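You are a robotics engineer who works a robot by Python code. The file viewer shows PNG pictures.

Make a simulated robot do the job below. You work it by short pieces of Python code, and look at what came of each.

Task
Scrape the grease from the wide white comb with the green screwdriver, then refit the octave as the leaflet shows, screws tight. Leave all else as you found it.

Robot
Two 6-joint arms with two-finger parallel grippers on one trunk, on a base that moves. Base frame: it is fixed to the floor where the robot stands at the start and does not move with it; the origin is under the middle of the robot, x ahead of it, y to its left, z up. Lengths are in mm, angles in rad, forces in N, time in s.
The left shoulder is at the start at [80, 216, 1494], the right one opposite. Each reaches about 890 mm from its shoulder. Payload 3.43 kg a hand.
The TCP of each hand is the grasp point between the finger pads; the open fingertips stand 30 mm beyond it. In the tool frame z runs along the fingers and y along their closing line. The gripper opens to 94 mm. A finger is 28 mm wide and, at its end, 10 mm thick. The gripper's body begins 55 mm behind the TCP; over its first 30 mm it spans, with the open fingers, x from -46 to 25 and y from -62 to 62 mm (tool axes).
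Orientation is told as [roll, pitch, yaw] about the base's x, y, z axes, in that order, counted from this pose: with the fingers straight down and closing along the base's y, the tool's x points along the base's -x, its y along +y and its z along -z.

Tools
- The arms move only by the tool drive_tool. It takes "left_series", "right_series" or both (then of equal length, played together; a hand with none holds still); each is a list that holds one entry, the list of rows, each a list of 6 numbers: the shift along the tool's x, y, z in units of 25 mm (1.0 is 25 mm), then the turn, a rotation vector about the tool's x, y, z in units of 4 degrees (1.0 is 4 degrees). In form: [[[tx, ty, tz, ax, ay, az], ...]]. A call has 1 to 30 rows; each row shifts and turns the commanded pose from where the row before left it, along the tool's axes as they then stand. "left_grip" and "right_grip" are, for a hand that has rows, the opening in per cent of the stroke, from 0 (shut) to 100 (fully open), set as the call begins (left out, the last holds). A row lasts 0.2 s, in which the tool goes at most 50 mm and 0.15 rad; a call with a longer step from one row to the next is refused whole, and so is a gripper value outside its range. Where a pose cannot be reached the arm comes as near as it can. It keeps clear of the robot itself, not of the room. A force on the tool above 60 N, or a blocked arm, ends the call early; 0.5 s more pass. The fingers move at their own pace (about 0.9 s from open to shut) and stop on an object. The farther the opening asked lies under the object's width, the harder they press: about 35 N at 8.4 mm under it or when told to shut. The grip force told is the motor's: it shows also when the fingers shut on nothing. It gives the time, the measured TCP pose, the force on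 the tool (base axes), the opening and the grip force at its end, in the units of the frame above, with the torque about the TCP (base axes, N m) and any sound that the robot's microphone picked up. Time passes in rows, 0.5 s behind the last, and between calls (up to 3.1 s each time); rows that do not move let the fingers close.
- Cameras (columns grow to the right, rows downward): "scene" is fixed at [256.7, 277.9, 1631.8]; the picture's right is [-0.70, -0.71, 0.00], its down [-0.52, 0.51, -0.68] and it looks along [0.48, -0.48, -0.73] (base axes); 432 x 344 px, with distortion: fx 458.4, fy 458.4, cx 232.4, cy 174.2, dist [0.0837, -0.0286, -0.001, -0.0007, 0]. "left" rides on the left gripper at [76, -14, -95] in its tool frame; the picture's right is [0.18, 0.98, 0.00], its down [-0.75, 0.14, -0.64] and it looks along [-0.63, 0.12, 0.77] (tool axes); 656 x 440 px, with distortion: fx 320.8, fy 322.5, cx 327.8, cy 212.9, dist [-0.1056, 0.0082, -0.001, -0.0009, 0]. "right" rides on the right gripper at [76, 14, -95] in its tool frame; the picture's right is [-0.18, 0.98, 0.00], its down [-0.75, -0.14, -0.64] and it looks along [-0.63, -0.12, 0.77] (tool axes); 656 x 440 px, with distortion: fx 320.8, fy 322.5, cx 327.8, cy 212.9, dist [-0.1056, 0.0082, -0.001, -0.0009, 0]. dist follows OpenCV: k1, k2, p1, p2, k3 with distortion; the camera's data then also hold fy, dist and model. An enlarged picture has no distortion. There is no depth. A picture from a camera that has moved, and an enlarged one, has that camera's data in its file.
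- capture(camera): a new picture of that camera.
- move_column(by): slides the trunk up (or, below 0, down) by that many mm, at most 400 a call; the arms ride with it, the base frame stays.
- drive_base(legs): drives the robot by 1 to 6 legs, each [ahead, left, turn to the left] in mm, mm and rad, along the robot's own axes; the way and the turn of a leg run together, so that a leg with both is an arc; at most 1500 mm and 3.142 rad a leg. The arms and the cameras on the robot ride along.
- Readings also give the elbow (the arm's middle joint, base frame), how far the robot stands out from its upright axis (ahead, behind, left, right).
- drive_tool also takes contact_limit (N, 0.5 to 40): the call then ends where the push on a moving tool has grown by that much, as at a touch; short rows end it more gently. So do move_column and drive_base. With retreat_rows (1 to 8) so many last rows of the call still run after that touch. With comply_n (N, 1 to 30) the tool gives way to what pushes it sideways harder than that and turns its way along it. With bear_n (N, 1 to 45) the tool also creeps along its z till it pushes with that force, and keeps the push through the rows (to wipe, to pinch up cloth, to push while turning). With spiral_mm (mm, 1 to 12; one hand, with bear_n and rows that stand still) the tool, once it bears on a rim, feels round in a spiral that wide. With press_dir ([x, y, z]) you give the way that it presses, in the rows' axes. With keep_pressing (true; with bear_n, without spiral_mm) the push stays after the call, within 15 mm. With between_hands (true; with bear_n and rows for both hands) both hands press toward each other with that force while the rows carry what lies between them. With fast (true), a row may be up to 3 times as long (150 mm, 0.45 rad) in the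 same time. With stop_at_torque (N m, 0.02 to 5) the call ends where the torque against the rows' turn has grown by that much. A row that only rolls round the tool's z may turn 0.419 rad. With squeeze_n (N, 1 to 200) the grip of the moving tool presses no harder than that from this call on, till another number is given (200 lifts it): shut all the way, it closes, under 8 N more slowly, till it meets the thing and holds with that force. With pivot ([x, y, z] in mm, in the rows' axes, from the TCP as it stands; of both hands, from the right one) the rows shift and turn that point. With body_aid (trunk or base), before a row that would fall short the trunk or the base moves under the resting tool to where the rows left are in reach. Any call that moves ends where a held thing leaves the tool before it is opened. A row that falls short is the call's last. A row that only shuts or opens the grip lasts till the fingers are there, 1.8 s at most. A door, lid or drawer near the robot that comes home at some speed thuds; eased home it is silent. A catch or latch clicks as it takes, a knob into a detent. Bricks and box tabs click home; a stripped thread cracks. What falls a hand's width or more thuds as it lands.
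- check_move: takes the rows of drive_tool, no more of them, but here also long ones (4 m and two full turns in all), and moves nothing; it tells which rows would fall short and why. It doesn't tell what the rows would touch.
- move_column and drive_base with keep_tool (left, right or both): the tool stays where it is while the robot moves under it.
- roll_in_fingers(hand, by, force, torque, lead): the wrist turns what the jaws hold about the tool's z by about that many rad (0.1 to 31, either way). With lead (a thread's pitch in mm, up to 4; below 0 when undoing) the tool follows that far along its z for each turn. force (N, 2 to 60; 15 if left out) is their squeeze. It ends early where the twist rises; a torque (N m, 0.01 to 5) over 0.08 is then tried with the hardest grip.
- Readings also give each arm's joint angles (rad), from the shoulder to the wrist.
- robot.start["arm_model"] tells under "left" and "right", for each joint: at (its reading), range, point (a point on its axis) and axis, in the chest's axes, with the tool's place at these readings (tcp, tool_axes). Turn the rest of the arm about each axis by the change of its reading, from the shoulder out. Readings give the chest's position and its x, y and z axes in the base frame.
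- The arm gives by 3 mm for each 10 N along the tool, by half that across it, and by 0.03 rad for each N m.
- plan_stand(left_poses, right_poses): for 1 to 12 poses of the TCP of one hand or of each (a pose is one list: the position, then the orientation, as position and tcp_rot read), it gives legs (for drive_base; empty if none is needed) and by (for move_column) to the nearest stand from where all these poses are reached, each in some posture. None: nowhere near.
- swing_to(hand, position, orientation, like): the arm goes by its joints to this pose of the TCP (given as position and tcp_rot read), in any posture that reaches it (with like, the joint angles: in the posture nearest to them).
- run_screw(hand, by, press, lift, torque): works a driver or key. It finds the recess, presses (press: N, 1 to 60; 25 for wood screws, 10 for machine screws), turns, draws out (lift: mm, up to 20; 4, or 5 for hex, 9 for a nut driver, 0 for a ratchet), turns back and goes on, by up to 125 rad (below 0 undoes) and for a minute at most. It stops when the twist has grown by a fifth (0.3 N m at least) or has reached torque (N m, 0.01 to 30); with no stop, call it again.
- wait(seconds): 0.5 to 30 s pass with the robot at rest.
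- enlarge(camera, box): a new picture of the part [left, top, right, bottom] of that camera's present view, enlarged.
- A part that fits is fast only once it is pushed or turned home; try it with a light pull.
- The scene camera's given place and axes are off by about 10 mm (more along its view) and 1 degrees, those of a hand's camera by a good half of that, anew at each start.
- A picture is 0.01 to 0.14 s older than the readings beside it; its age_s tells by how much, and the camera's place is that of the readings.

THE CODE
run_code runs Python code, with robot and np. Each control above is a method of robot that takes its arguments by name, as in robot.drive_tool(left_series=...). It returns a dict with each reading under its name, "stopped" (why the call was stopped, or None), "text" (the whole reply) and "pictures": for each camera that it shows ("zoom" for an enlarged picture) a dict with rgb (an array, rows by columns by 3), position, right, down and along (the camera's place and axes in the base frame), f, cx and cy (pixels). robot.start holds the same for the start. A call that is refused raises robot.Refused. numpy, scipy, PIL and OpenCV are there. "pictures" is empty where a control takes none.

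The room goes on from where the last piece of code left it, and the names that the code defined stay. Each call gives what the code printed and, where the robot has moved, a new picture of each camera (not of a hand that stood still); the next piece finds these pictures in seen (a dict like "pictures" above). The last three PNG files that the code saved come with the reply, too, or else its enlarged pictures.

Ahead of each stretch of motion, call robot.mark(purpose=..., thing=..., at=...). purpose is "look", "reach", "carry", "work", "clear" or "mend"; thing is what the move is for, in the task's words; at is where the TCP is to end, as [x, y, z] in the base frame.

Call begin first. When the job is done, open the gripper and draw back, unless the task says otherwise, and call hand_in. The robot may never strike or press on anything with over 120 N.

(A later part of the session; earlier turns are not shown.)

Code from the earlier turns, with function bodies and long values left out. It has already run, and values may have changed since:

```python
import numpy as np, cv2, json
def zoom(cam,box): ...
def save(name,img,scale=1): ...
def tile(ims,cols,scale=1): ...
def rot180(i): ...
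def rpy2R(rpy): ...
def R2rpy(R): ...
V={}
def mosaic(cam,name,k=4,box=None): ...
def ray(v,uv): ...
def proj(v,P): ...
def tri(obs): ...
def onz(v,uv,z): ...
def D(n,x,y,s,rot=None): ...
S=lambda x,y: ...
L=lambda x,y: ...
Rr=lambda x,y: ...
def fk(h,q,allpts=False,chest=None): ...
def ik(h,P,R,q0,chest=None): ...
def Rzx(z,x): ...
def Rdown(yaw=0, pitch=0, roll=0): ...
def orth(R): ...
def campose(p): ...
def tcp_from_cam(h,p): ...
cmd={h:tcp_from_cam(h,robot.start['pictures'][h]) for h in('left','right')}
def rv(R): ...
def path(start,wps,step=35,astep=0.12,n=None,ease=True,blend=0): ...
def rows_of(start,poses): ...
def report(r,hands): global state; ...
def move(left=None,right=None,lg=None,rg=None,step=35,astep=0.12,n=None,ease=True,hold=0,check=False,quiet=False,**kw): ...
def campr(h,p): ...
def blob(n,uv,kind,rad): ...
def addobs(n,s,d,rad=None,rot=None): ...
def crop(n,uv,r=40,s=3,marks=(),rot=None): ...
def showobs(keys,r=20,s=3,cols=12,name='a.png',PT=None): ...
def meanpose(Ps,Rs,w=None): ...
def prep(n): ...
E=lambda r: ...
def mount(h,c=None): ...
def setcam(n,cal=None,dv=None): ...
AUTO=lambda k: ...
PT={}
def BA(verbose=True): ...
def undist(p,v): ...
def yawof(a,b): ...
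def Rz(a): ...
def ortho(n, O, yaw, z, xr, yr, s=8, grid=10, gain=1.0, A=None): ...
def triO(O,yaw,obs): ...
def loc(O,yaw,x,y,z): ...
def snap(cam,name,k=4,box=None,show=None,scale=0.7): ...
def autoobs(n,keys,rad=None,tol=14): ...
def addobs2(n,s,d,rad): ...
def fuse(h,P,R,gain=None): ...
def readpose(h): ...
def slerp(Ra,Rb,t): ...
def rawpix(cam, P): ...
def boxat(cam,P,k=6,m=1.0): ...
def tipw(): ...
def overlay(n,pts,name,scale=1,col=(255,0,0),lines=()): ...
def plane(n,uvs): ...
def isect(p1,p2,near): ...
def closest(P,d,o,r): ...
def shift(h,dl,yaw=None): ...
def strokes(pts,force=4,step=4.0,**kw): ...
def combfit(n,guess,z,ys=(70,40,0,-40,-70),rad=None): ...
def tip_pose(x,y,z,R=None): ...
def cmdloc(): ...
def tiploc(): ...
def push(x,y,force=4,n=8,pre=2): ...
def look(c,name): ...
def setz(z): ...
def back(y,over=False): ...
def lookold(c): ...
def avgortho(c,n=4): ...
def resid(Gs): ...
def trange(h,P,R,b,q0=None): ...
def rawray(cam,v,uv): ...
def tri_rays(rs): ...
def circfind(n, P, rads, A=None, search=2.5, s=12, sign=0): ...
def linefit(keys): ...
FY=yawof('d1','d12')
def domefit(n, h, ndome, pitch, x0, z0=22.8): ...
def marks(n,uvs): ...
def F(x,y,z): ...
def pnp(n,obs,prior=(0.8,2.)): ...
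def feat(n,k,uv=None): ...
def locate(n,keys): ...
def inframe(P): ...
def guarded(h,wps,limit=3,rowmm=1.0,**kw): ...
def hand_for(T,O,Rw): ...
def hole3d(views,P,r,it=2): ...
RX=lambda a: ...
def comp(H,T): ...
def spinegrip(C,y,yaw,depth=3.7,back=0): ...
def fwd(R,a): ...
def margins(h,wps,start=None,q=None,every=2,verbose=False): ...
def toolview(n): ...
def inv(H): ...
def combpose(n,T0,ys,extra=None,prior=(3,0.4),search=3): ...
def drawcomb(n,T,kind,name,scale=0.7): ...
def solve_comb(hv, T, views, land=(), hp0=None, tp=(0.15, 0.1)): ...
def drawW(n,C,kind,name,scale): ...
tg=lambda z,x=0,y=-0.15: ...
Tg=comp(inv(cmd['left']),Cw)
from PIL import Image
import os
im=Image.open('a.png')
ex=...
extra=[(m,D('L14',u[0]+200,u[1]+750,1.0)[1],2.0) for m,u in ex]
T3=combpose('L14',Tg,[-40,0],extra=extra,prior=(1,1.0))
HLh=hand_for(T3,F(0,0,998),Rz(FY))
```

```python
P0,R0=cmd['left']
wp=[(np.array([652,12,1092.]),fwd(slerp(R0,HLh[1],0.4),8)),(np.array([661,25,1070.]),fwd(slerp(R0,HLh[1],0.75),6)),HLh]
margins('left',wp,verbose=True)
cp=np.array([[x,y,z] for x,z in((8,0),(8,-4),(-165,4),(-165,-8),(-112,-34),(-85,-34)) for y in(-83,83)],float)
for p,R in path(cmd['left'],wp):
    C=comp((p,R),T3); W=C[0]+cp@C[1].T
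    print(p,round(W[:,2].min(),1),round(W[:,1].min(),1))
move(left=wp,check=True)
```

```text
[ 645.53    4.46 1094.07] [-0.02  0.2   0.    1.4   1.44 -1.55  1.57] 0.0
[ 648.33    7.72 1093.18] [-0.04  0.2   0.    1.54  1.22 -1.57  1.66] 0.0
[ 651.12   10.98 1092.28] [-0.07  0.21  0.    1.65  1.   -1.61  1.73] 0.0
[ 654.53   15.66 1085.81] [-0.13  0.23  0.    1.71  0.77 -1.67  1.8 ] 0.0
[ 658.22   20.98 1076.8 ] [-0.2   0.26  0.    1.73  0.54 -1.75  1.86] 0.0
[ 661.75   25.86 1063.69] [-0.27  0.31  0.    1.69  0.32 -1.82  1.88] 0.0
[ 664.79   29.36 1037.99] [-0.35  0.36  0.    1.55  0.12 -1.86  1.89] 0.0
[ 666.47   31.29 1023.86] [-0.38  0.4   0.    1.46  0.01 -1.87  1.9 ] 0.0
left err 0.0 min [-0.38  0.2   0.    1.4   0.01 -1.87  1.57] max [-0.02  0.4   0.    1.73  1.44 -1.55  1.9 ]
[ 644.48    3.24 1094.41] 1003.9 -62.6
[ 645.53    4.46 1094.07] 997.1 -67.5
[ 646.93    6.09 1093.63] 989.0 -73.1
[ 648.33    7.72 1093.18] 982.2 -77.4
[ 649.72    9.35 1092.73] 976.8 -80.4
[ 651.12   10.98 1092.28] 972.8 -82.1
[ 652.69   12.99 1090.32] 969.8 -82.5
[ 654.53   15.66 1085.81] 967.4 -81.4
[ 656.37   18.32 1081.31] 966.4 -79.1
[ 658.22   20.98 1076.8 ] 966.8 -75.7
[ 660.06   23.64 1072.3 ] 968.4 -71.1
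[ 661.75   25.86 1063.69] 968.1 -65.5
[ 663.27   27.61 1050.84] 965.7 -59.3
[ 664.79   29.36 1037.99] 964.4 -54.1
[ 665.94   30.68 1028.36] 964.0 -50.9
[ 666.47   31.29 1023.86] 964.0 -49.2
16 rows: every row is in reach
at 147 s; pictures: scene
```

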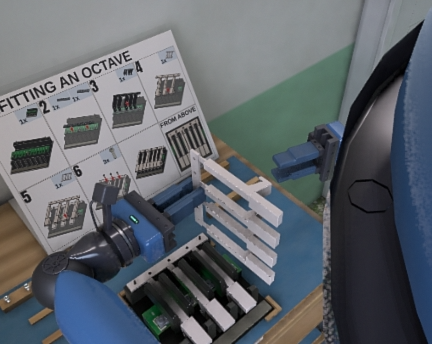

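```python
wp=[(np.array([652,12,1100.]),fwd(slerp(R0,HLh[1],0.4),8)),(np.array([661,25,1082.]),fwd(slerp(R0,HLh[1],0.75),6)),HLh]
robot.mark(purpose="carry",thing="wide white comb",at=[float(v) for v in HLh[0]])
r=move(left=wp,astep=0.1)
```

```text
> left joints allow a turn about the tool's z of: [4.887, -1.047]
left t=150.6 pos [ 665.4   32.4 1024.7] d_cmd [-1.07  1.11  0.84] drot [-71.69 -65.08  70.87] F [-0.7, -1.1, -0.4] M [0.04, -0.05, 0.0] gap 15.9 grip 35.2 q [-0.384, 0.394, 0.0, 1.468, 0.012, -1.871, 1.904] chest z 1494.1
at 151 s; pictures: scene, left
```

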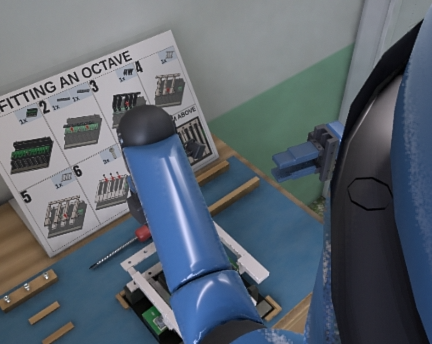

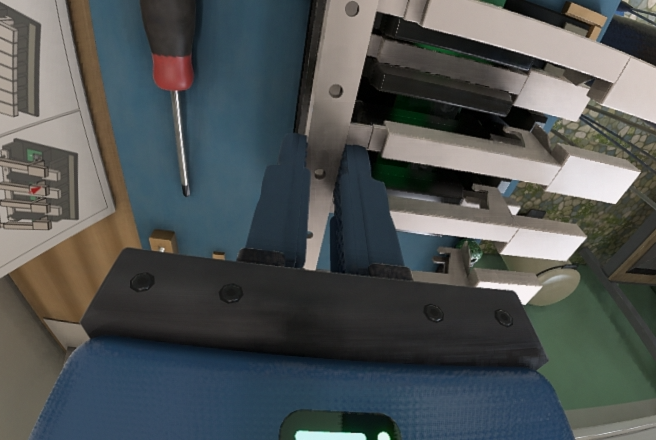

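```python
import types
def gl(code):
    s=set(code.co_names)
    for c in code.co_consts:
        if isinstance(c,types.CodeType): s|=gl(c)
    return s
G=globals(); used={}
for k,v in list(G.items()):
    if isinstance(v,types.FunctionType) and v.__globals__ is G:
        for nme in gl(v.__code__):
            if nme in G and not isinstance(G[nme],(types.FunctionType,types.ModuleType,type)): used.setdefault(nme,[]).append(k)
for k,v in used.items(): print(k,type(G[k]).__name__,v[:8])
print(r['left_tcp_rot'])
```

```text
robot Robot ['zoom', 'move', 'rawpix', 'push', 'rawray', 'guarded']
R0 ndarray ['rpy2R', 'R2rpy', 'Rdown']
T ndarray ['R2rpy', 'mosaic', 'fk', 'ik', 'Rzx', 'campose', 'tcp_from_cam', 'path']
V dict ['mosaic', 'tri', 'onz', 'D', 'blob', 'crop', 'showobs', 'prep']
SZ dict ['mosaic', 'boxat']
state dict ['mosaic', 'report', 'move', 'campr', 'readpose', 'push', 'margins']
F0 dict ['mosaic']
c_ str ['proj', 'combfit', 'domefit']
AM dict ['fk', 'ik']
CH ndarray ['fk']
x int ['ik', 'BA', 'domefit', 'pnp', 'combpose', 'solve_comb', 'f']
IDX list ['ik']
r_ float ['ik', 'path', 'rows_of', 'blob', 'crop', 'BA', 'rawray', 'domefit']
MP dict ['tcp_from_cam', 'mount']
MR dict ['tcp_from_cam', 'mount']
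cmd dict ['report', 'move', 'campr', 'snap', 'fuse', 'rawpix', 'tipw', 'shift']
LOG list ['report', 'campr']
OBS dict ['addobs', 'showobs', 'BA', 'autoobs', 'addobs2']
CAL dict ['mount', 'setcam', 'BA']
SIG dict ['BA']
PT dict ['BA', 'yawof', 'autoobs', 'linefit', 'pnp', 'feat', 'solve_comb', 'f']
GOBS dict ['BA']
EXTRA list ['BA']
NK dict ['fuse']
Rs ndarray ['tip_pose']
TIP ndarray ['tip_pose', 'tipw', 'tiploc']
WY float64 ['tip_pose', 'tiploc', 'cmdloc', 'look', 'avgortho']
WO ndarray ['tip_pose', 'tiploc', 'cmdloc', 'look', 'avgortho']
FY float64 ['shift', 'lookold', 'F', 'inframe', 'solve_comb', 'tg', 'f']
PD list ['strokes', 'push']
WO0 ndarray ['lookold']
FO ndarray ['F', 'inframe']
NTr tuple ['tg']
[0.012, 0.009, 1.516]
at 151 s; pictures: none, as the robot has not moved
```

```python
R0=np.diag([-1.,1.,-1.])
report(r,['left'])
snap('left','L15',k=4,show='a.png',scale=0.5)
snap('right','R30',k=5,box=[0,0,400,230],show='b.png',scale=0.7)
print(list(PT.keys()))
```

```text
> left joints allow a turn about the tool's z of: [4.887, -1.047]
left t=150.6 pos [ 665.4   32.4 1024.7] d_cmd [-1.07  1.11  0.84] drot [-0.2  -0.18  0.13] F [-0.7, -1.1, -0.4] M [0.04, -0.05, 0.0] gap 15.9 grip 35.2 q [-0.384, 0.394, 0.0, 1.468, 0.012, -1.871, 1.904] chest z 1494.1
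left cam-cmd [-0.07 -1.02  2.05] [-0.2  -0.15  0.18] | read-cmd [-1.07  1.11  0.84] [-0.2  -0.18  0.13] | fk-cmd [-0.87 -0.23  0.91] [-0.14 -0.19  0.16]
right cam-cmd [-0.71  0.11 -0.01] [ 0.07  0.22 -0.14] | read-cmd [ 0.  -0.2  1.4] [ 0.13  0.25 -0.09] | fk-cmd [-0.56 -0.16  1.6 ] [ 0.05  0.17 -0.12]
['d1', 'd2', 'd3', 'd4', 'd5', 'd6', 'd7', 'd8', 'd9', 'd10', 'd11', 'd12', 'fh2', 'fh3', 'fh4', 'pinL', 'pinR', 'pRL', 'pFL', 'pRR', 'pFR', 'wh1', 'wh2', 'wh3', 'wh5', 'nh5', 'nh4', 'nh3', 'ls1', 'ls2', 'ls3', 'ls4', 'ls5', 'redtip', 'slatFR', 'slatRR', 'slatRL', 'wh4', 'nh2', 'sc1', 'matFR', 'nh1', 'bh1', 'bh2', 'bh4', 'bh5', 'ls6', 'ls7', 'ss1', 'ss2', 'ss3', 'ss4', 'ss5', 'xh1', 'xh2', 'xh4']
at 151 s; pictures: a.png, b.png
```

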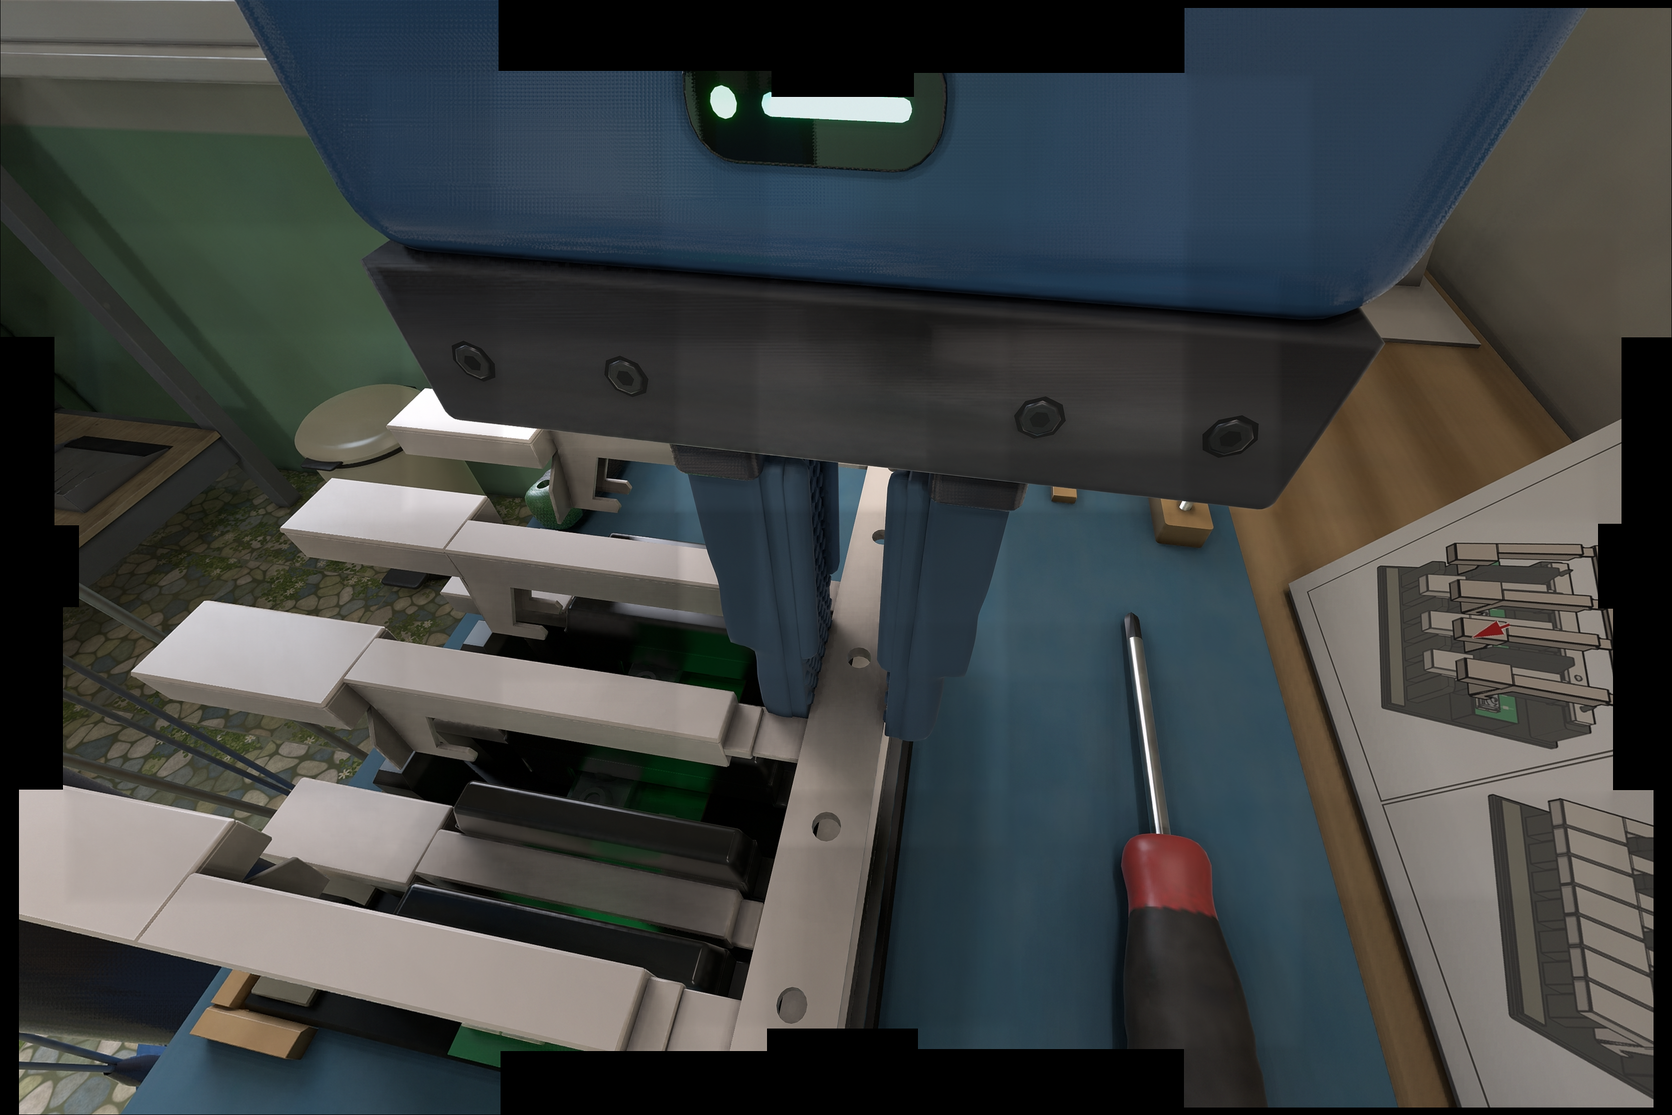

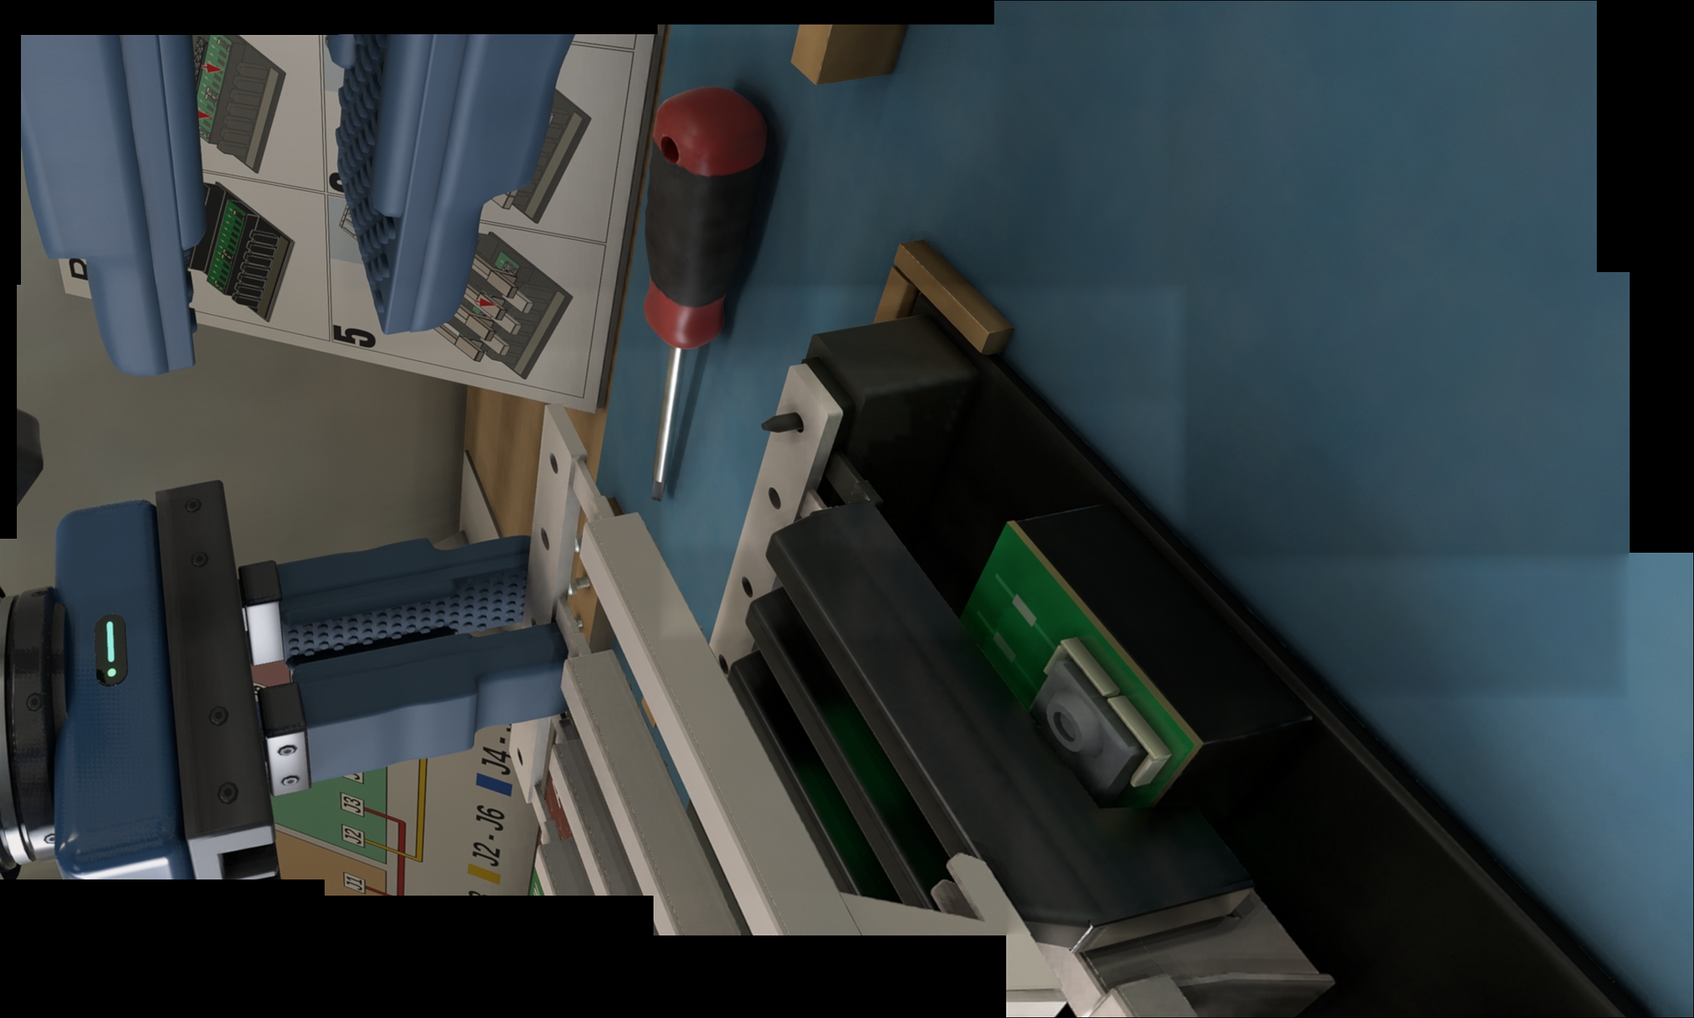

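```python
for k in ('pinL','pinR','d12','d11','d1','redtip','sc1','fh2','fh3','fh4','xh1','xh2','xh4'): print(k,PT[k],inframe(PT[k]))
```

```text
pinL [668.73 103.95 945.93] [ -1.88  69.83 945.93]
pinR [661.84 -35.58 943.49] [ -0.69 -69.87 943.49]
d12 [603.21 -38.17 920.82] [-59.07 -75.84 920.82]
d11 [604.03 -24.49 920.8 ] [-59.04 -62.13 920.8 ]
d1 [611.97 113.15 920.8 ] [-59.07  75.74 920.8 ]
redtip [776.37 135.6  896.63] [103.76 107.65 896.63]
sc1 [815.44 266.51 912.43] [135.19 240.6  912.43]
fh2 [668.9   74.27 926.81] [  0.01  40.22 926.81]
fh3 [666.58  34.32 926.8 ] [  0.    0.2 926.8]
fh4 [664.27  -5.62 926.8 ] [  0.   -39.81 926.8 ]
xh1 [658.01 -84.96 898.7 ] [  -1.66 -119.38  898.7 ]
xh2 [ 659.27 -114.93  898.7 ] [   1.33 -149.23  898.7 ]
xh4 [ 662.64 -194.86  898.7 ] [   9.31 -228.83  898.7 ]
at 151 s; pictures: none, as the robot has not moved
```

```python
for k,y in(('kh2',40.2),('kh3',0.2),('kh4',-39.8)): PT[k]=F(-0.3,y,934.7)
hp=locate('R30',['kh2','kh3','kh4','d12'])
T4=combpose('L15',T3,[-70,-40,0],prior=(1,0.2)); print(T4[0],np.degrees(rv(T3[1].T@T4[1])))
H_,C_=solve_comb('L15',T4,{'R30':[-70,-40,70]})
ims=[crop('R30',proj(V['R30'],p),45,3,marks=[(proj(V['R30'],p),(255,0,0))]) for p in [C_[0]+C_[1]@[0,y,0] for y in(-70,-40,70)]+[PT[k] for k in('kh2','kh3','kh4','d12')]+[F(0,-69.8,945.5)]]
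save('a.png',tile(ims,4))
```

```text
R30 pnp res {'kh2': 0.2, 'kh3': 0.0, 'kh4': 0.2, 'd12': 0.0} hand-cmd [-0.18 -1.15  0.45] [ 0.02  0.22 -0.02]
R30 pnp res {'kh2': 0.2, 'kh3': 0.0, 'kh4': 0.2, 'd12': 0.0} hand-cmd [-0.16 -1.13  0.43] [ 0.02  0.22 -0.02]
L15 delta [-0.03 -0.    0.03 -0.08 -0.    0.09] res [0.1 0.3 0.2]
[-3.01 -0.34 25.87] [-0.08 -0.    0.09]
delta [ 0.33 -0.46 -0.47 -0.15  0.    0.1   0.03 -0.02  0.03 -0.14  0.    0.1 ] res [-0.1  0.1 -0.2 -0.4  0.5  0.2]
comb in frame [  0.04  -0.56 998.43] rot [-0.5  -0.12  0.39] | hand-cmd [-0.05 -0.43  0.49] [-0.29 -0.11  0.2 ]
at 151 s; pictures: a.png
```

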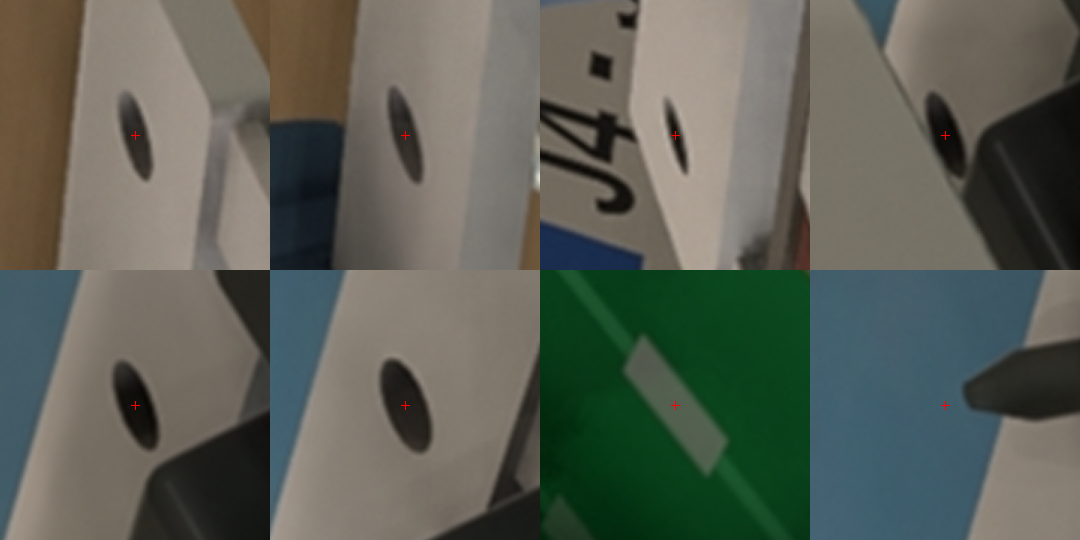

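```python
T5=comp(inv(H_),C_)
fuse('left',H_[0],H_[1],1.0)
w_a=hand_for(T5,F(-0.2,0.2,992),Rz(FY)); w_b=hand_for(T5,F(-0.5,0.2,955),Rz(FY))
robot.mark(purpose="carry",thing="wide white comb",at=[float(v) for v in hand_for(T5,F(0,0.2,938.8),Rz(FY))[0]])
r=guarded('left',[w_a,w_b],limit=3,rowmm=3.0)
print(r['stopped'])
snap('left','L16',k=4,box=[200,0,450,280])
snap('right','R31',k=5,box=[0,0,400,230],show='b.png',scale=0.7)
hp=locate('R31',['kh4','d12'])
```

```text
> left joints allow a turn about the tool's z of: [4.887, -1.047]
left t=154.1 pos [667.3  32.8 979.6] d_cmd [ 1.36  1.38 -1.3 ] drot [-0.12  0.16 -0.09] F [-0.2, 0.1, 0.4] M [-0.06, -0.04, -0.02] gap 15.9 grip 34.8 q [-0.384, 0.382, 0.0, 1.349, 0.009, -1.747, 1.892] chest z 1494.1
None
left cam-cmd [-1.06  0.44 -0.06] [-0.05  0.1  -0.08] | read-cmd [ 1.36  1.38 -1.3 ] [-0.12  0.16 -0.09] | fk-cmd [-0.79  0.5   0.23] [-0.09  0.14 -0.23]
right cam-cmd [-0.71  0.22 -0.01] [ 0.06  0.21 -0.14] | read-cmd [ 0.  -0.1  1.5] [ 0.09  0.14 -0.09] | fk-cmd [-0.56 -0.06  1.6 ] [ 0.05  0.17 -0.12]
R31 pnp res {'kh4': 0.9, 'd12': 0.7} hand-cmd [ 1.41 -0.61 -0.12] [ 0.02 -0.61  1.31]
R31 pnp res {'kh4': 0.9, 'd12': 0.7} hand-cmd [ 1.41 -0.61 -0.12] [ 0.02 -0.59  1.29]
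at 154 s; pictures: scene, left, b.png
```

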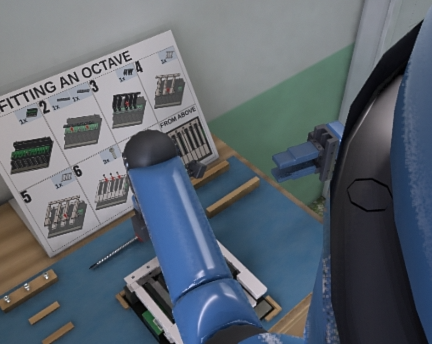

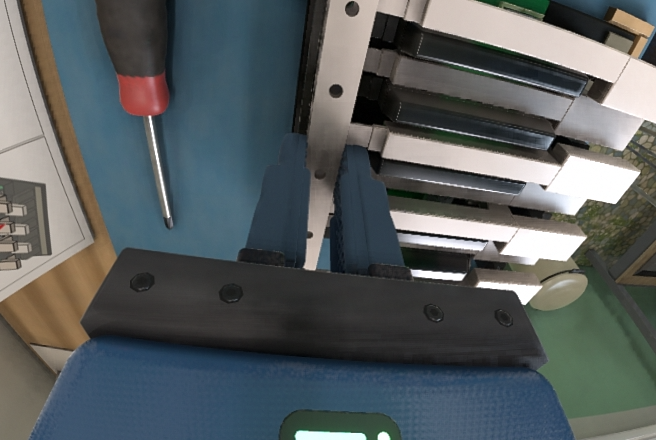

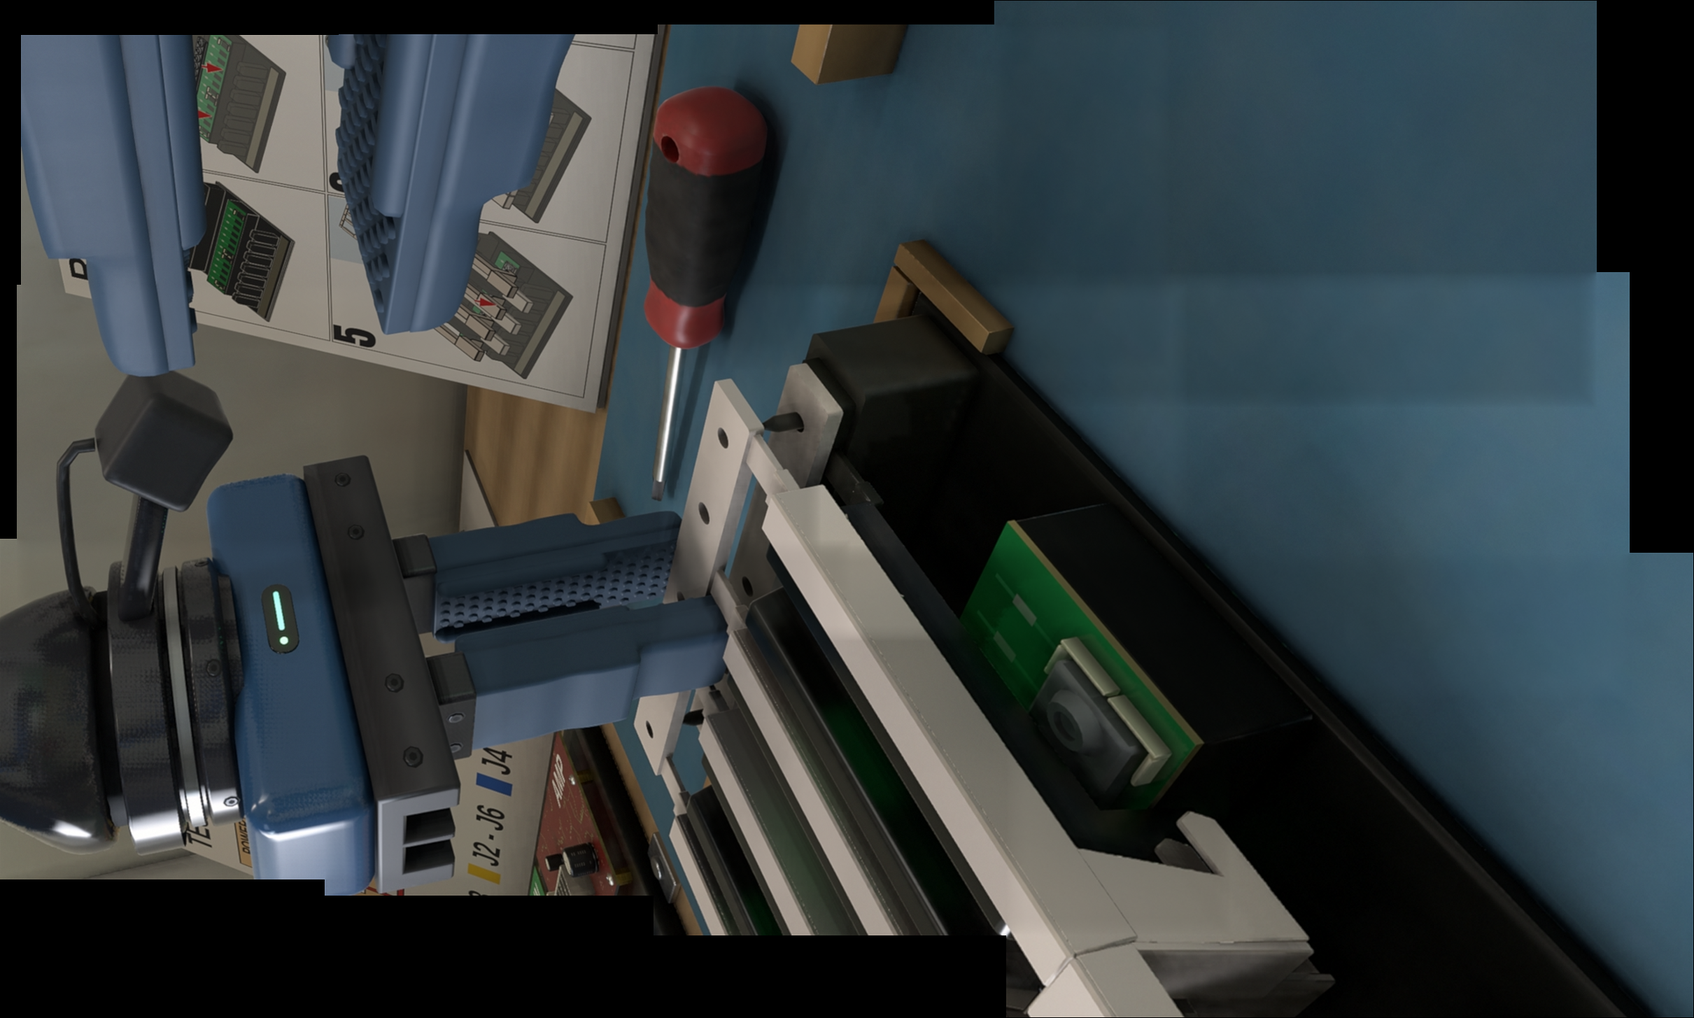

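```python
V['R31']['hand']=V['R30']['hand']; setcam('R31')
print({k:(feat('R31',k)-proj(V['R31'],PT[k])).round(1) for k in('kh3','d12')})
T6=combpose('L16',T5,[-70,-40,0],prior=(1,0.2)); print(T6[0],np.degrees(rv(T5[1].T@T6[1])))
H_,C_=solve_comb('L16',T6,{'R31':[-70,-40,70]})
print([inframe(C_[0]+C_[1]@[0,y,0]) for y in(-70,70)])
```

```text
{'kh3': array([-0.3,  0.5]), 'd12': array([-0.2,  1. ])}
L16 delta [ 0.04  0.04 -0.11 -0.04  0.   -0.06] res [0.1 0.1 0.1]
[-2.94 -0.32 25.79] [-0.04  0.   -0.06]
delta [ 0.19 -0.08 -0.01 -0.05  0.    0.01  0.   -0.01  0.   -0.05  0.    0.01] res [ 0.  -0.2 -0.2  0.3  0.2 -0.1]
comb in frame [ -0.3    0.66 954.64] rot [-0.2   0.08 -0.08] | hand-cmd [ 0.29  0.53 -0.46] [-0.11  0.09 -0.04]
[array([ -0.41, -69.34, 954.88]), array([ -0.2 ,  70.65, 954.39])]
at 154 s; pictures: none, as the robot has not moved
```

```python
T7=comp(inv(H_),C_)
fuse('left',H_[0],H_[1],0.8)
w_a=hand_for(T7,F(-0.15,0.2,951),Rz(FY)); w_b=hand_for(T7,F(-0.2,0.2,938.4),Rz(FY))
r=guarded('left',[w_a,w_b],limit=4,rowmm=1.2)
print(r['stopped'])
snap('left','L17',k=4,box=[200,0,650,300],show='a.png',scale=0.7)
snap('right','R32',k=5,box=[0,0,400,230],show='b.png',scale=0.7)
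V['R32']['hand']=V['R30']['hand']; setcam('R32')
T8=combpose('L17',T7,[-40,0],prior=(1,0.2))
H_,C_=solve_comb('L17',T8,{'R32':[-40]})
```

```text
> left joints allow a turn about the tool's z of: [4.887, -1.047]
left t=157.1 pos [667.7  31.8 966.1] d_cmd [1.43 0.4  1.91] drot [ 0.36 -0.04 -0.07] F [1.0, -0.7, 2.7] M [-0.05, -0.05, 0.03] gap 15.8 grip 35.1 q [-0.387, 0.384, 0.0, 1.299, 0.002, -1.698, 1.897] chest z 1495.8
None
left cam-cmd [0.52 0.12 2.65] [ 0.32 -0.03 -0.1 ] | read-cmd [1.43 0.4  1.91] [ 0.36 -0.04 -0.07] | fk-cmd [-0.26  0.43  3.63] [ 0.18 -0.06 -0.09]
right cam-cmd [-1.2   0.22  0.26] [ 0.06  0.18 -0.14] | read-cmd [-0.6 -0.1  1.7] [ 0.09  0.14 -0.09] | fk-cmd [-0.81  0.37  3.02] [ 0.06  0.17 -0.12]
L17 delta [-0.05  0.03  0.1  -0.01  0.   -0.01] res [0. 0.]
delta [-0.16 -0.17 -0.52  0.01  0.   -0.    0.01  0.01  0.03  0.01  0.   -0.  ] res [ 0.1 -0. ]
comb in frame [  0.26   0.38 939.29] rot [ 0.24 -0.01 -0.08] | hand-cmd [0.49 0.01 1.  ] [ 0.23 -0.02 -0.06]
at 157 s; pictures: scene, left, a.png, b.png
```

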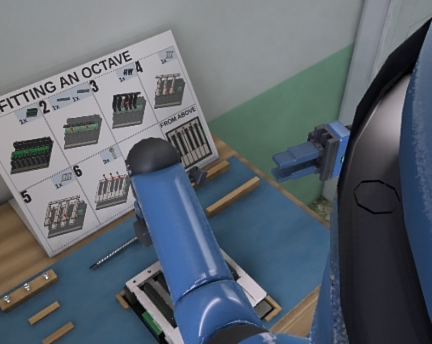

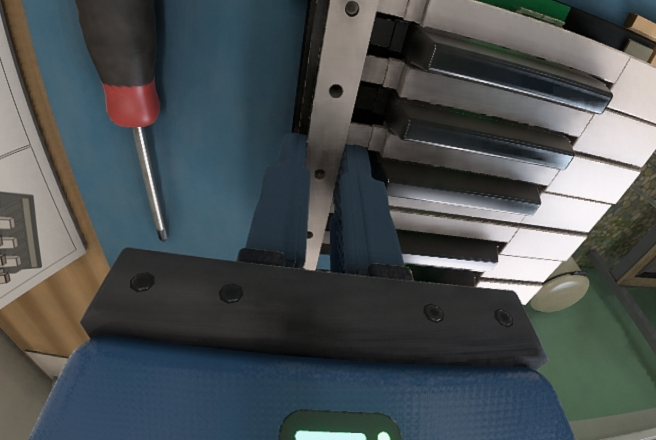

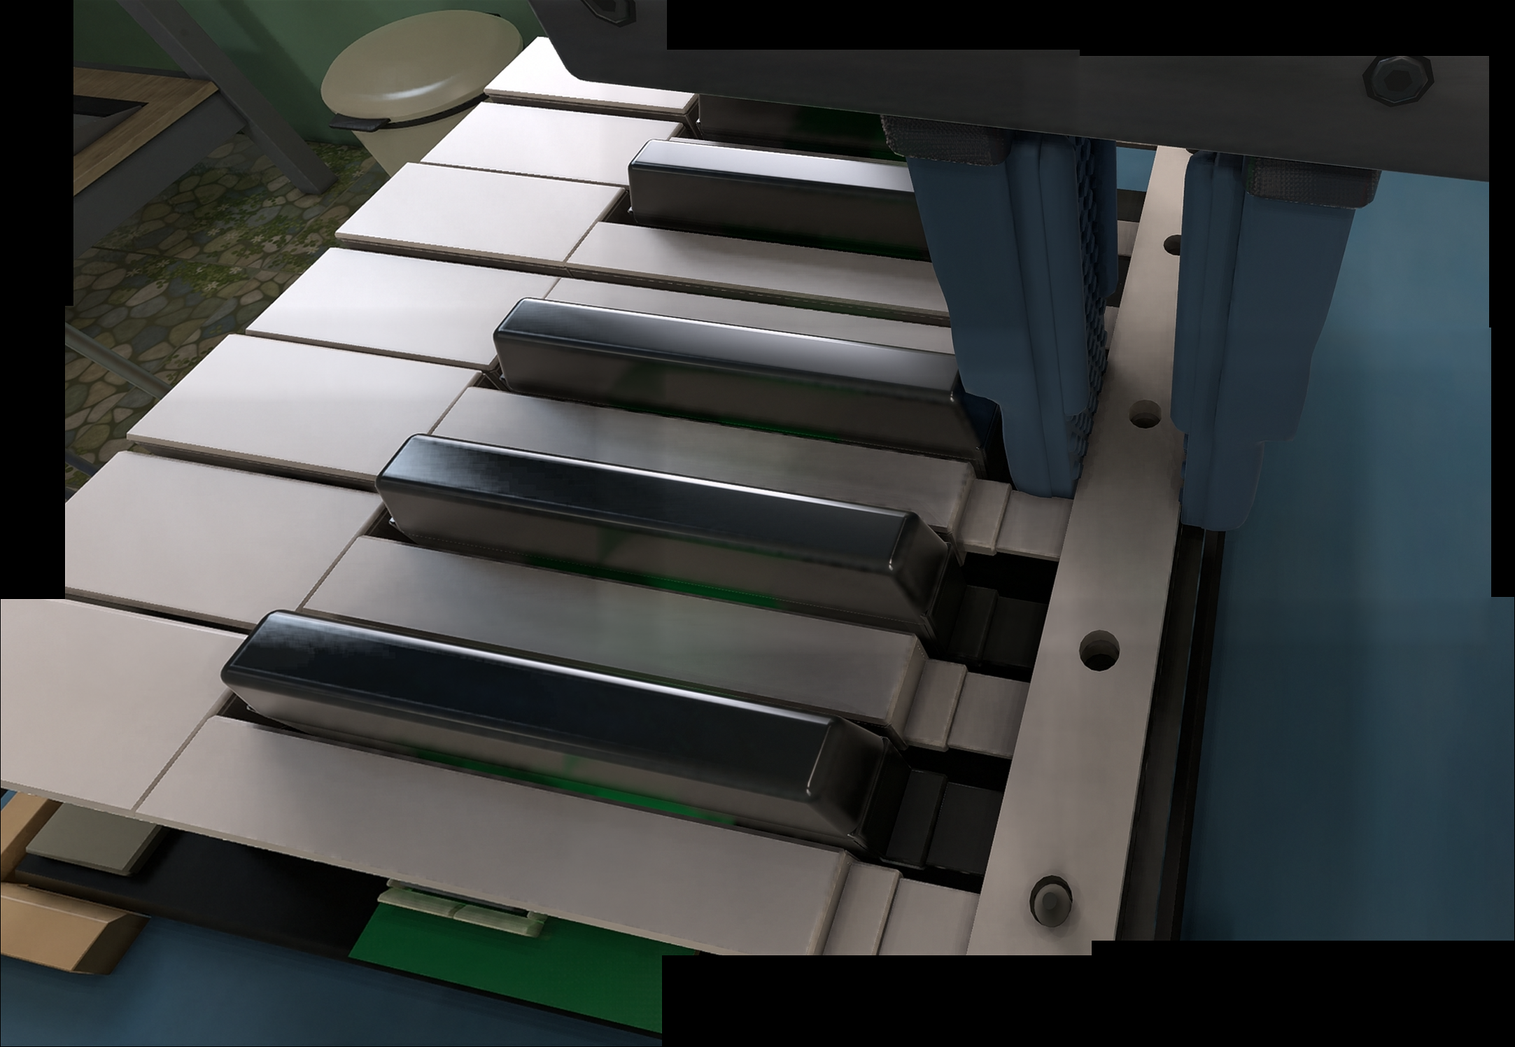

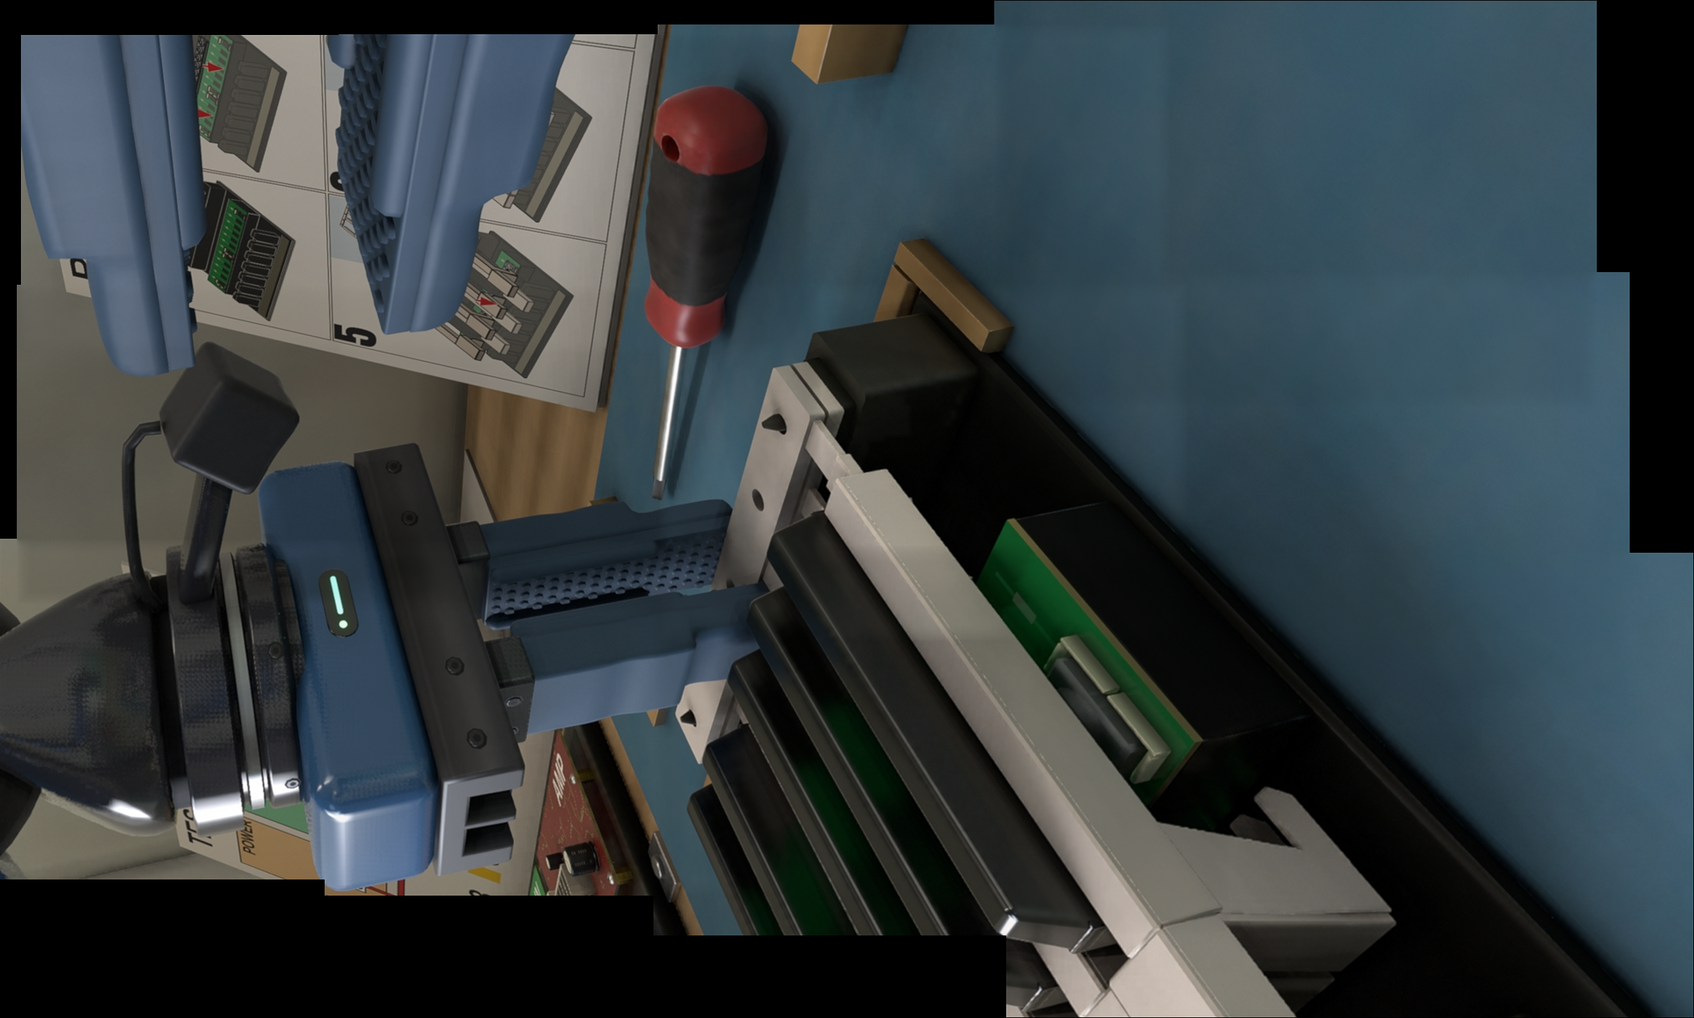

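```python
print([ (k,V[k]['cam']) for k in V])
c=np.array([812,236,910.])
ims=[]
for n in V:
    v=V[n]
    if 'R' not in v: continue
    dist=(c-v['position'])@v['R'][:,2]
    if dist<=0: continue
    u=proj(v,c); H,Wd=v['rgb'].shape[:2]
    if 0<u[0]<Wd and 0<u[1]<H and v['rgb'][int(u[1]),int(u[0])].sum()>0: print(n,u.round(),round(dist),round(v['f']/dist,2))
```

```text
[('S0', 'scene'), ('L0', 'left'), ('R0', 'right'), ('S1', 'scene'), ('R1', 'right'), ('L1', 'left'), ('Lg', 'left'), ('Rg', 'right'), ('R2', 'right'), ('R2b', 'right'), ('R3', 'right'), ('S2', 'scene'), ('R4', 'right'), ('S3', 'scene'), ('S4', 'scene'), ('S5', 'scene'), ('S6', 'scene'), ('R5', 'right'), ('S7', 'scene'), ('S8', 'scene'), ('S9', 'scene'), ('S10', 'scene'), ('St', 'scene'), ('R6', 'right'), ('S11', 'scene'), ('R7', 'right'), ('L2', 'left'), ('R8', 'right'), ('L3', 'left'), ('R9', 'right'), ('L4', 'left'), ('L4b', 'left'), ('R10', 'right'), ('R11', 'right'), ('L5', 'left'), ('R12', 'right'), ('L6', 'left'), ('R13', 'right'), ('L7', 'left'), ('S12', 'scene'), ('S13', 'scene'), ('R14', 'right'), ('L8', 'left'), ('S14', 'scene'), ('L9', 'left'), ('L10', 'left'), ('S15', 'scene'), ('R15', 'right'), ('L11', 'left'), ('R16', 'right'), ('S16', 'scene'), ('R17', 'right'), ('R18', 'right'), ('S17', 'scene'), ('R19', 'right'), ('R19t', 'right'), ('S18', 'scene'), ('R20', 'right'), ('R20t', 'right'), ('S19', 'scene'), ('S20', 'scene'), ('R21', 'right'), ('L12', 'left'), ('R22', 'right'), ('L13', 'left'), ('L14', 'left'), ('L14t', 'left'), ('L15', 'left'), ('R30', 'right'), ('L15t', 'left'), ('L16', 'left'), ('R31', 'right'), ('L16t', 'left'), ('L17', 'left'), ('R32', 'right'), ('L17t', 'left')]
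S0 [ 125. 1422.] 808 2.84
L0 [1826. 1496.] 435 2.95
S1 [151. 815.] 808 3.4
L1 [1121.  921.] 295 4.35
Lg [581. 283.] 295 3.26
L3 [1081.  710.] 193 6.63
L4b [761. 512.] 142 11.27
R14 [2159. 1279.] 285 4.5
R15 [1722.  812.] 440 2.92
L15 [ 982. 1334.] 333 3.85
R30 [1601.  616.] 551 2.91
R31 [1601.  616.] 551 2.91
R32 [1601.  616.] 551 2.91
at 157 s; pictures: none, as the robot has not moved
```

```python
ims=[]
for n in ('S1','L1','L3','L4b'):
    v=V[n]; dist=(c-v['position'])@v['R'][:,2]; pm=v['f']/dist
    rr=int(55*pm); s_=350/rr
    im=crop(n,proj(v,c),rr,s_,marks=[(proj(v,p),(255,0,0)) for p in([815.4,266.5,912.4],[812,236,912.4],[809,206,912.4])])
    ims.append(cv2.resize(im,(700,700)))
save('a.png',tile(ims,2))
```

```text
at 157 s; pictures: a.png
```

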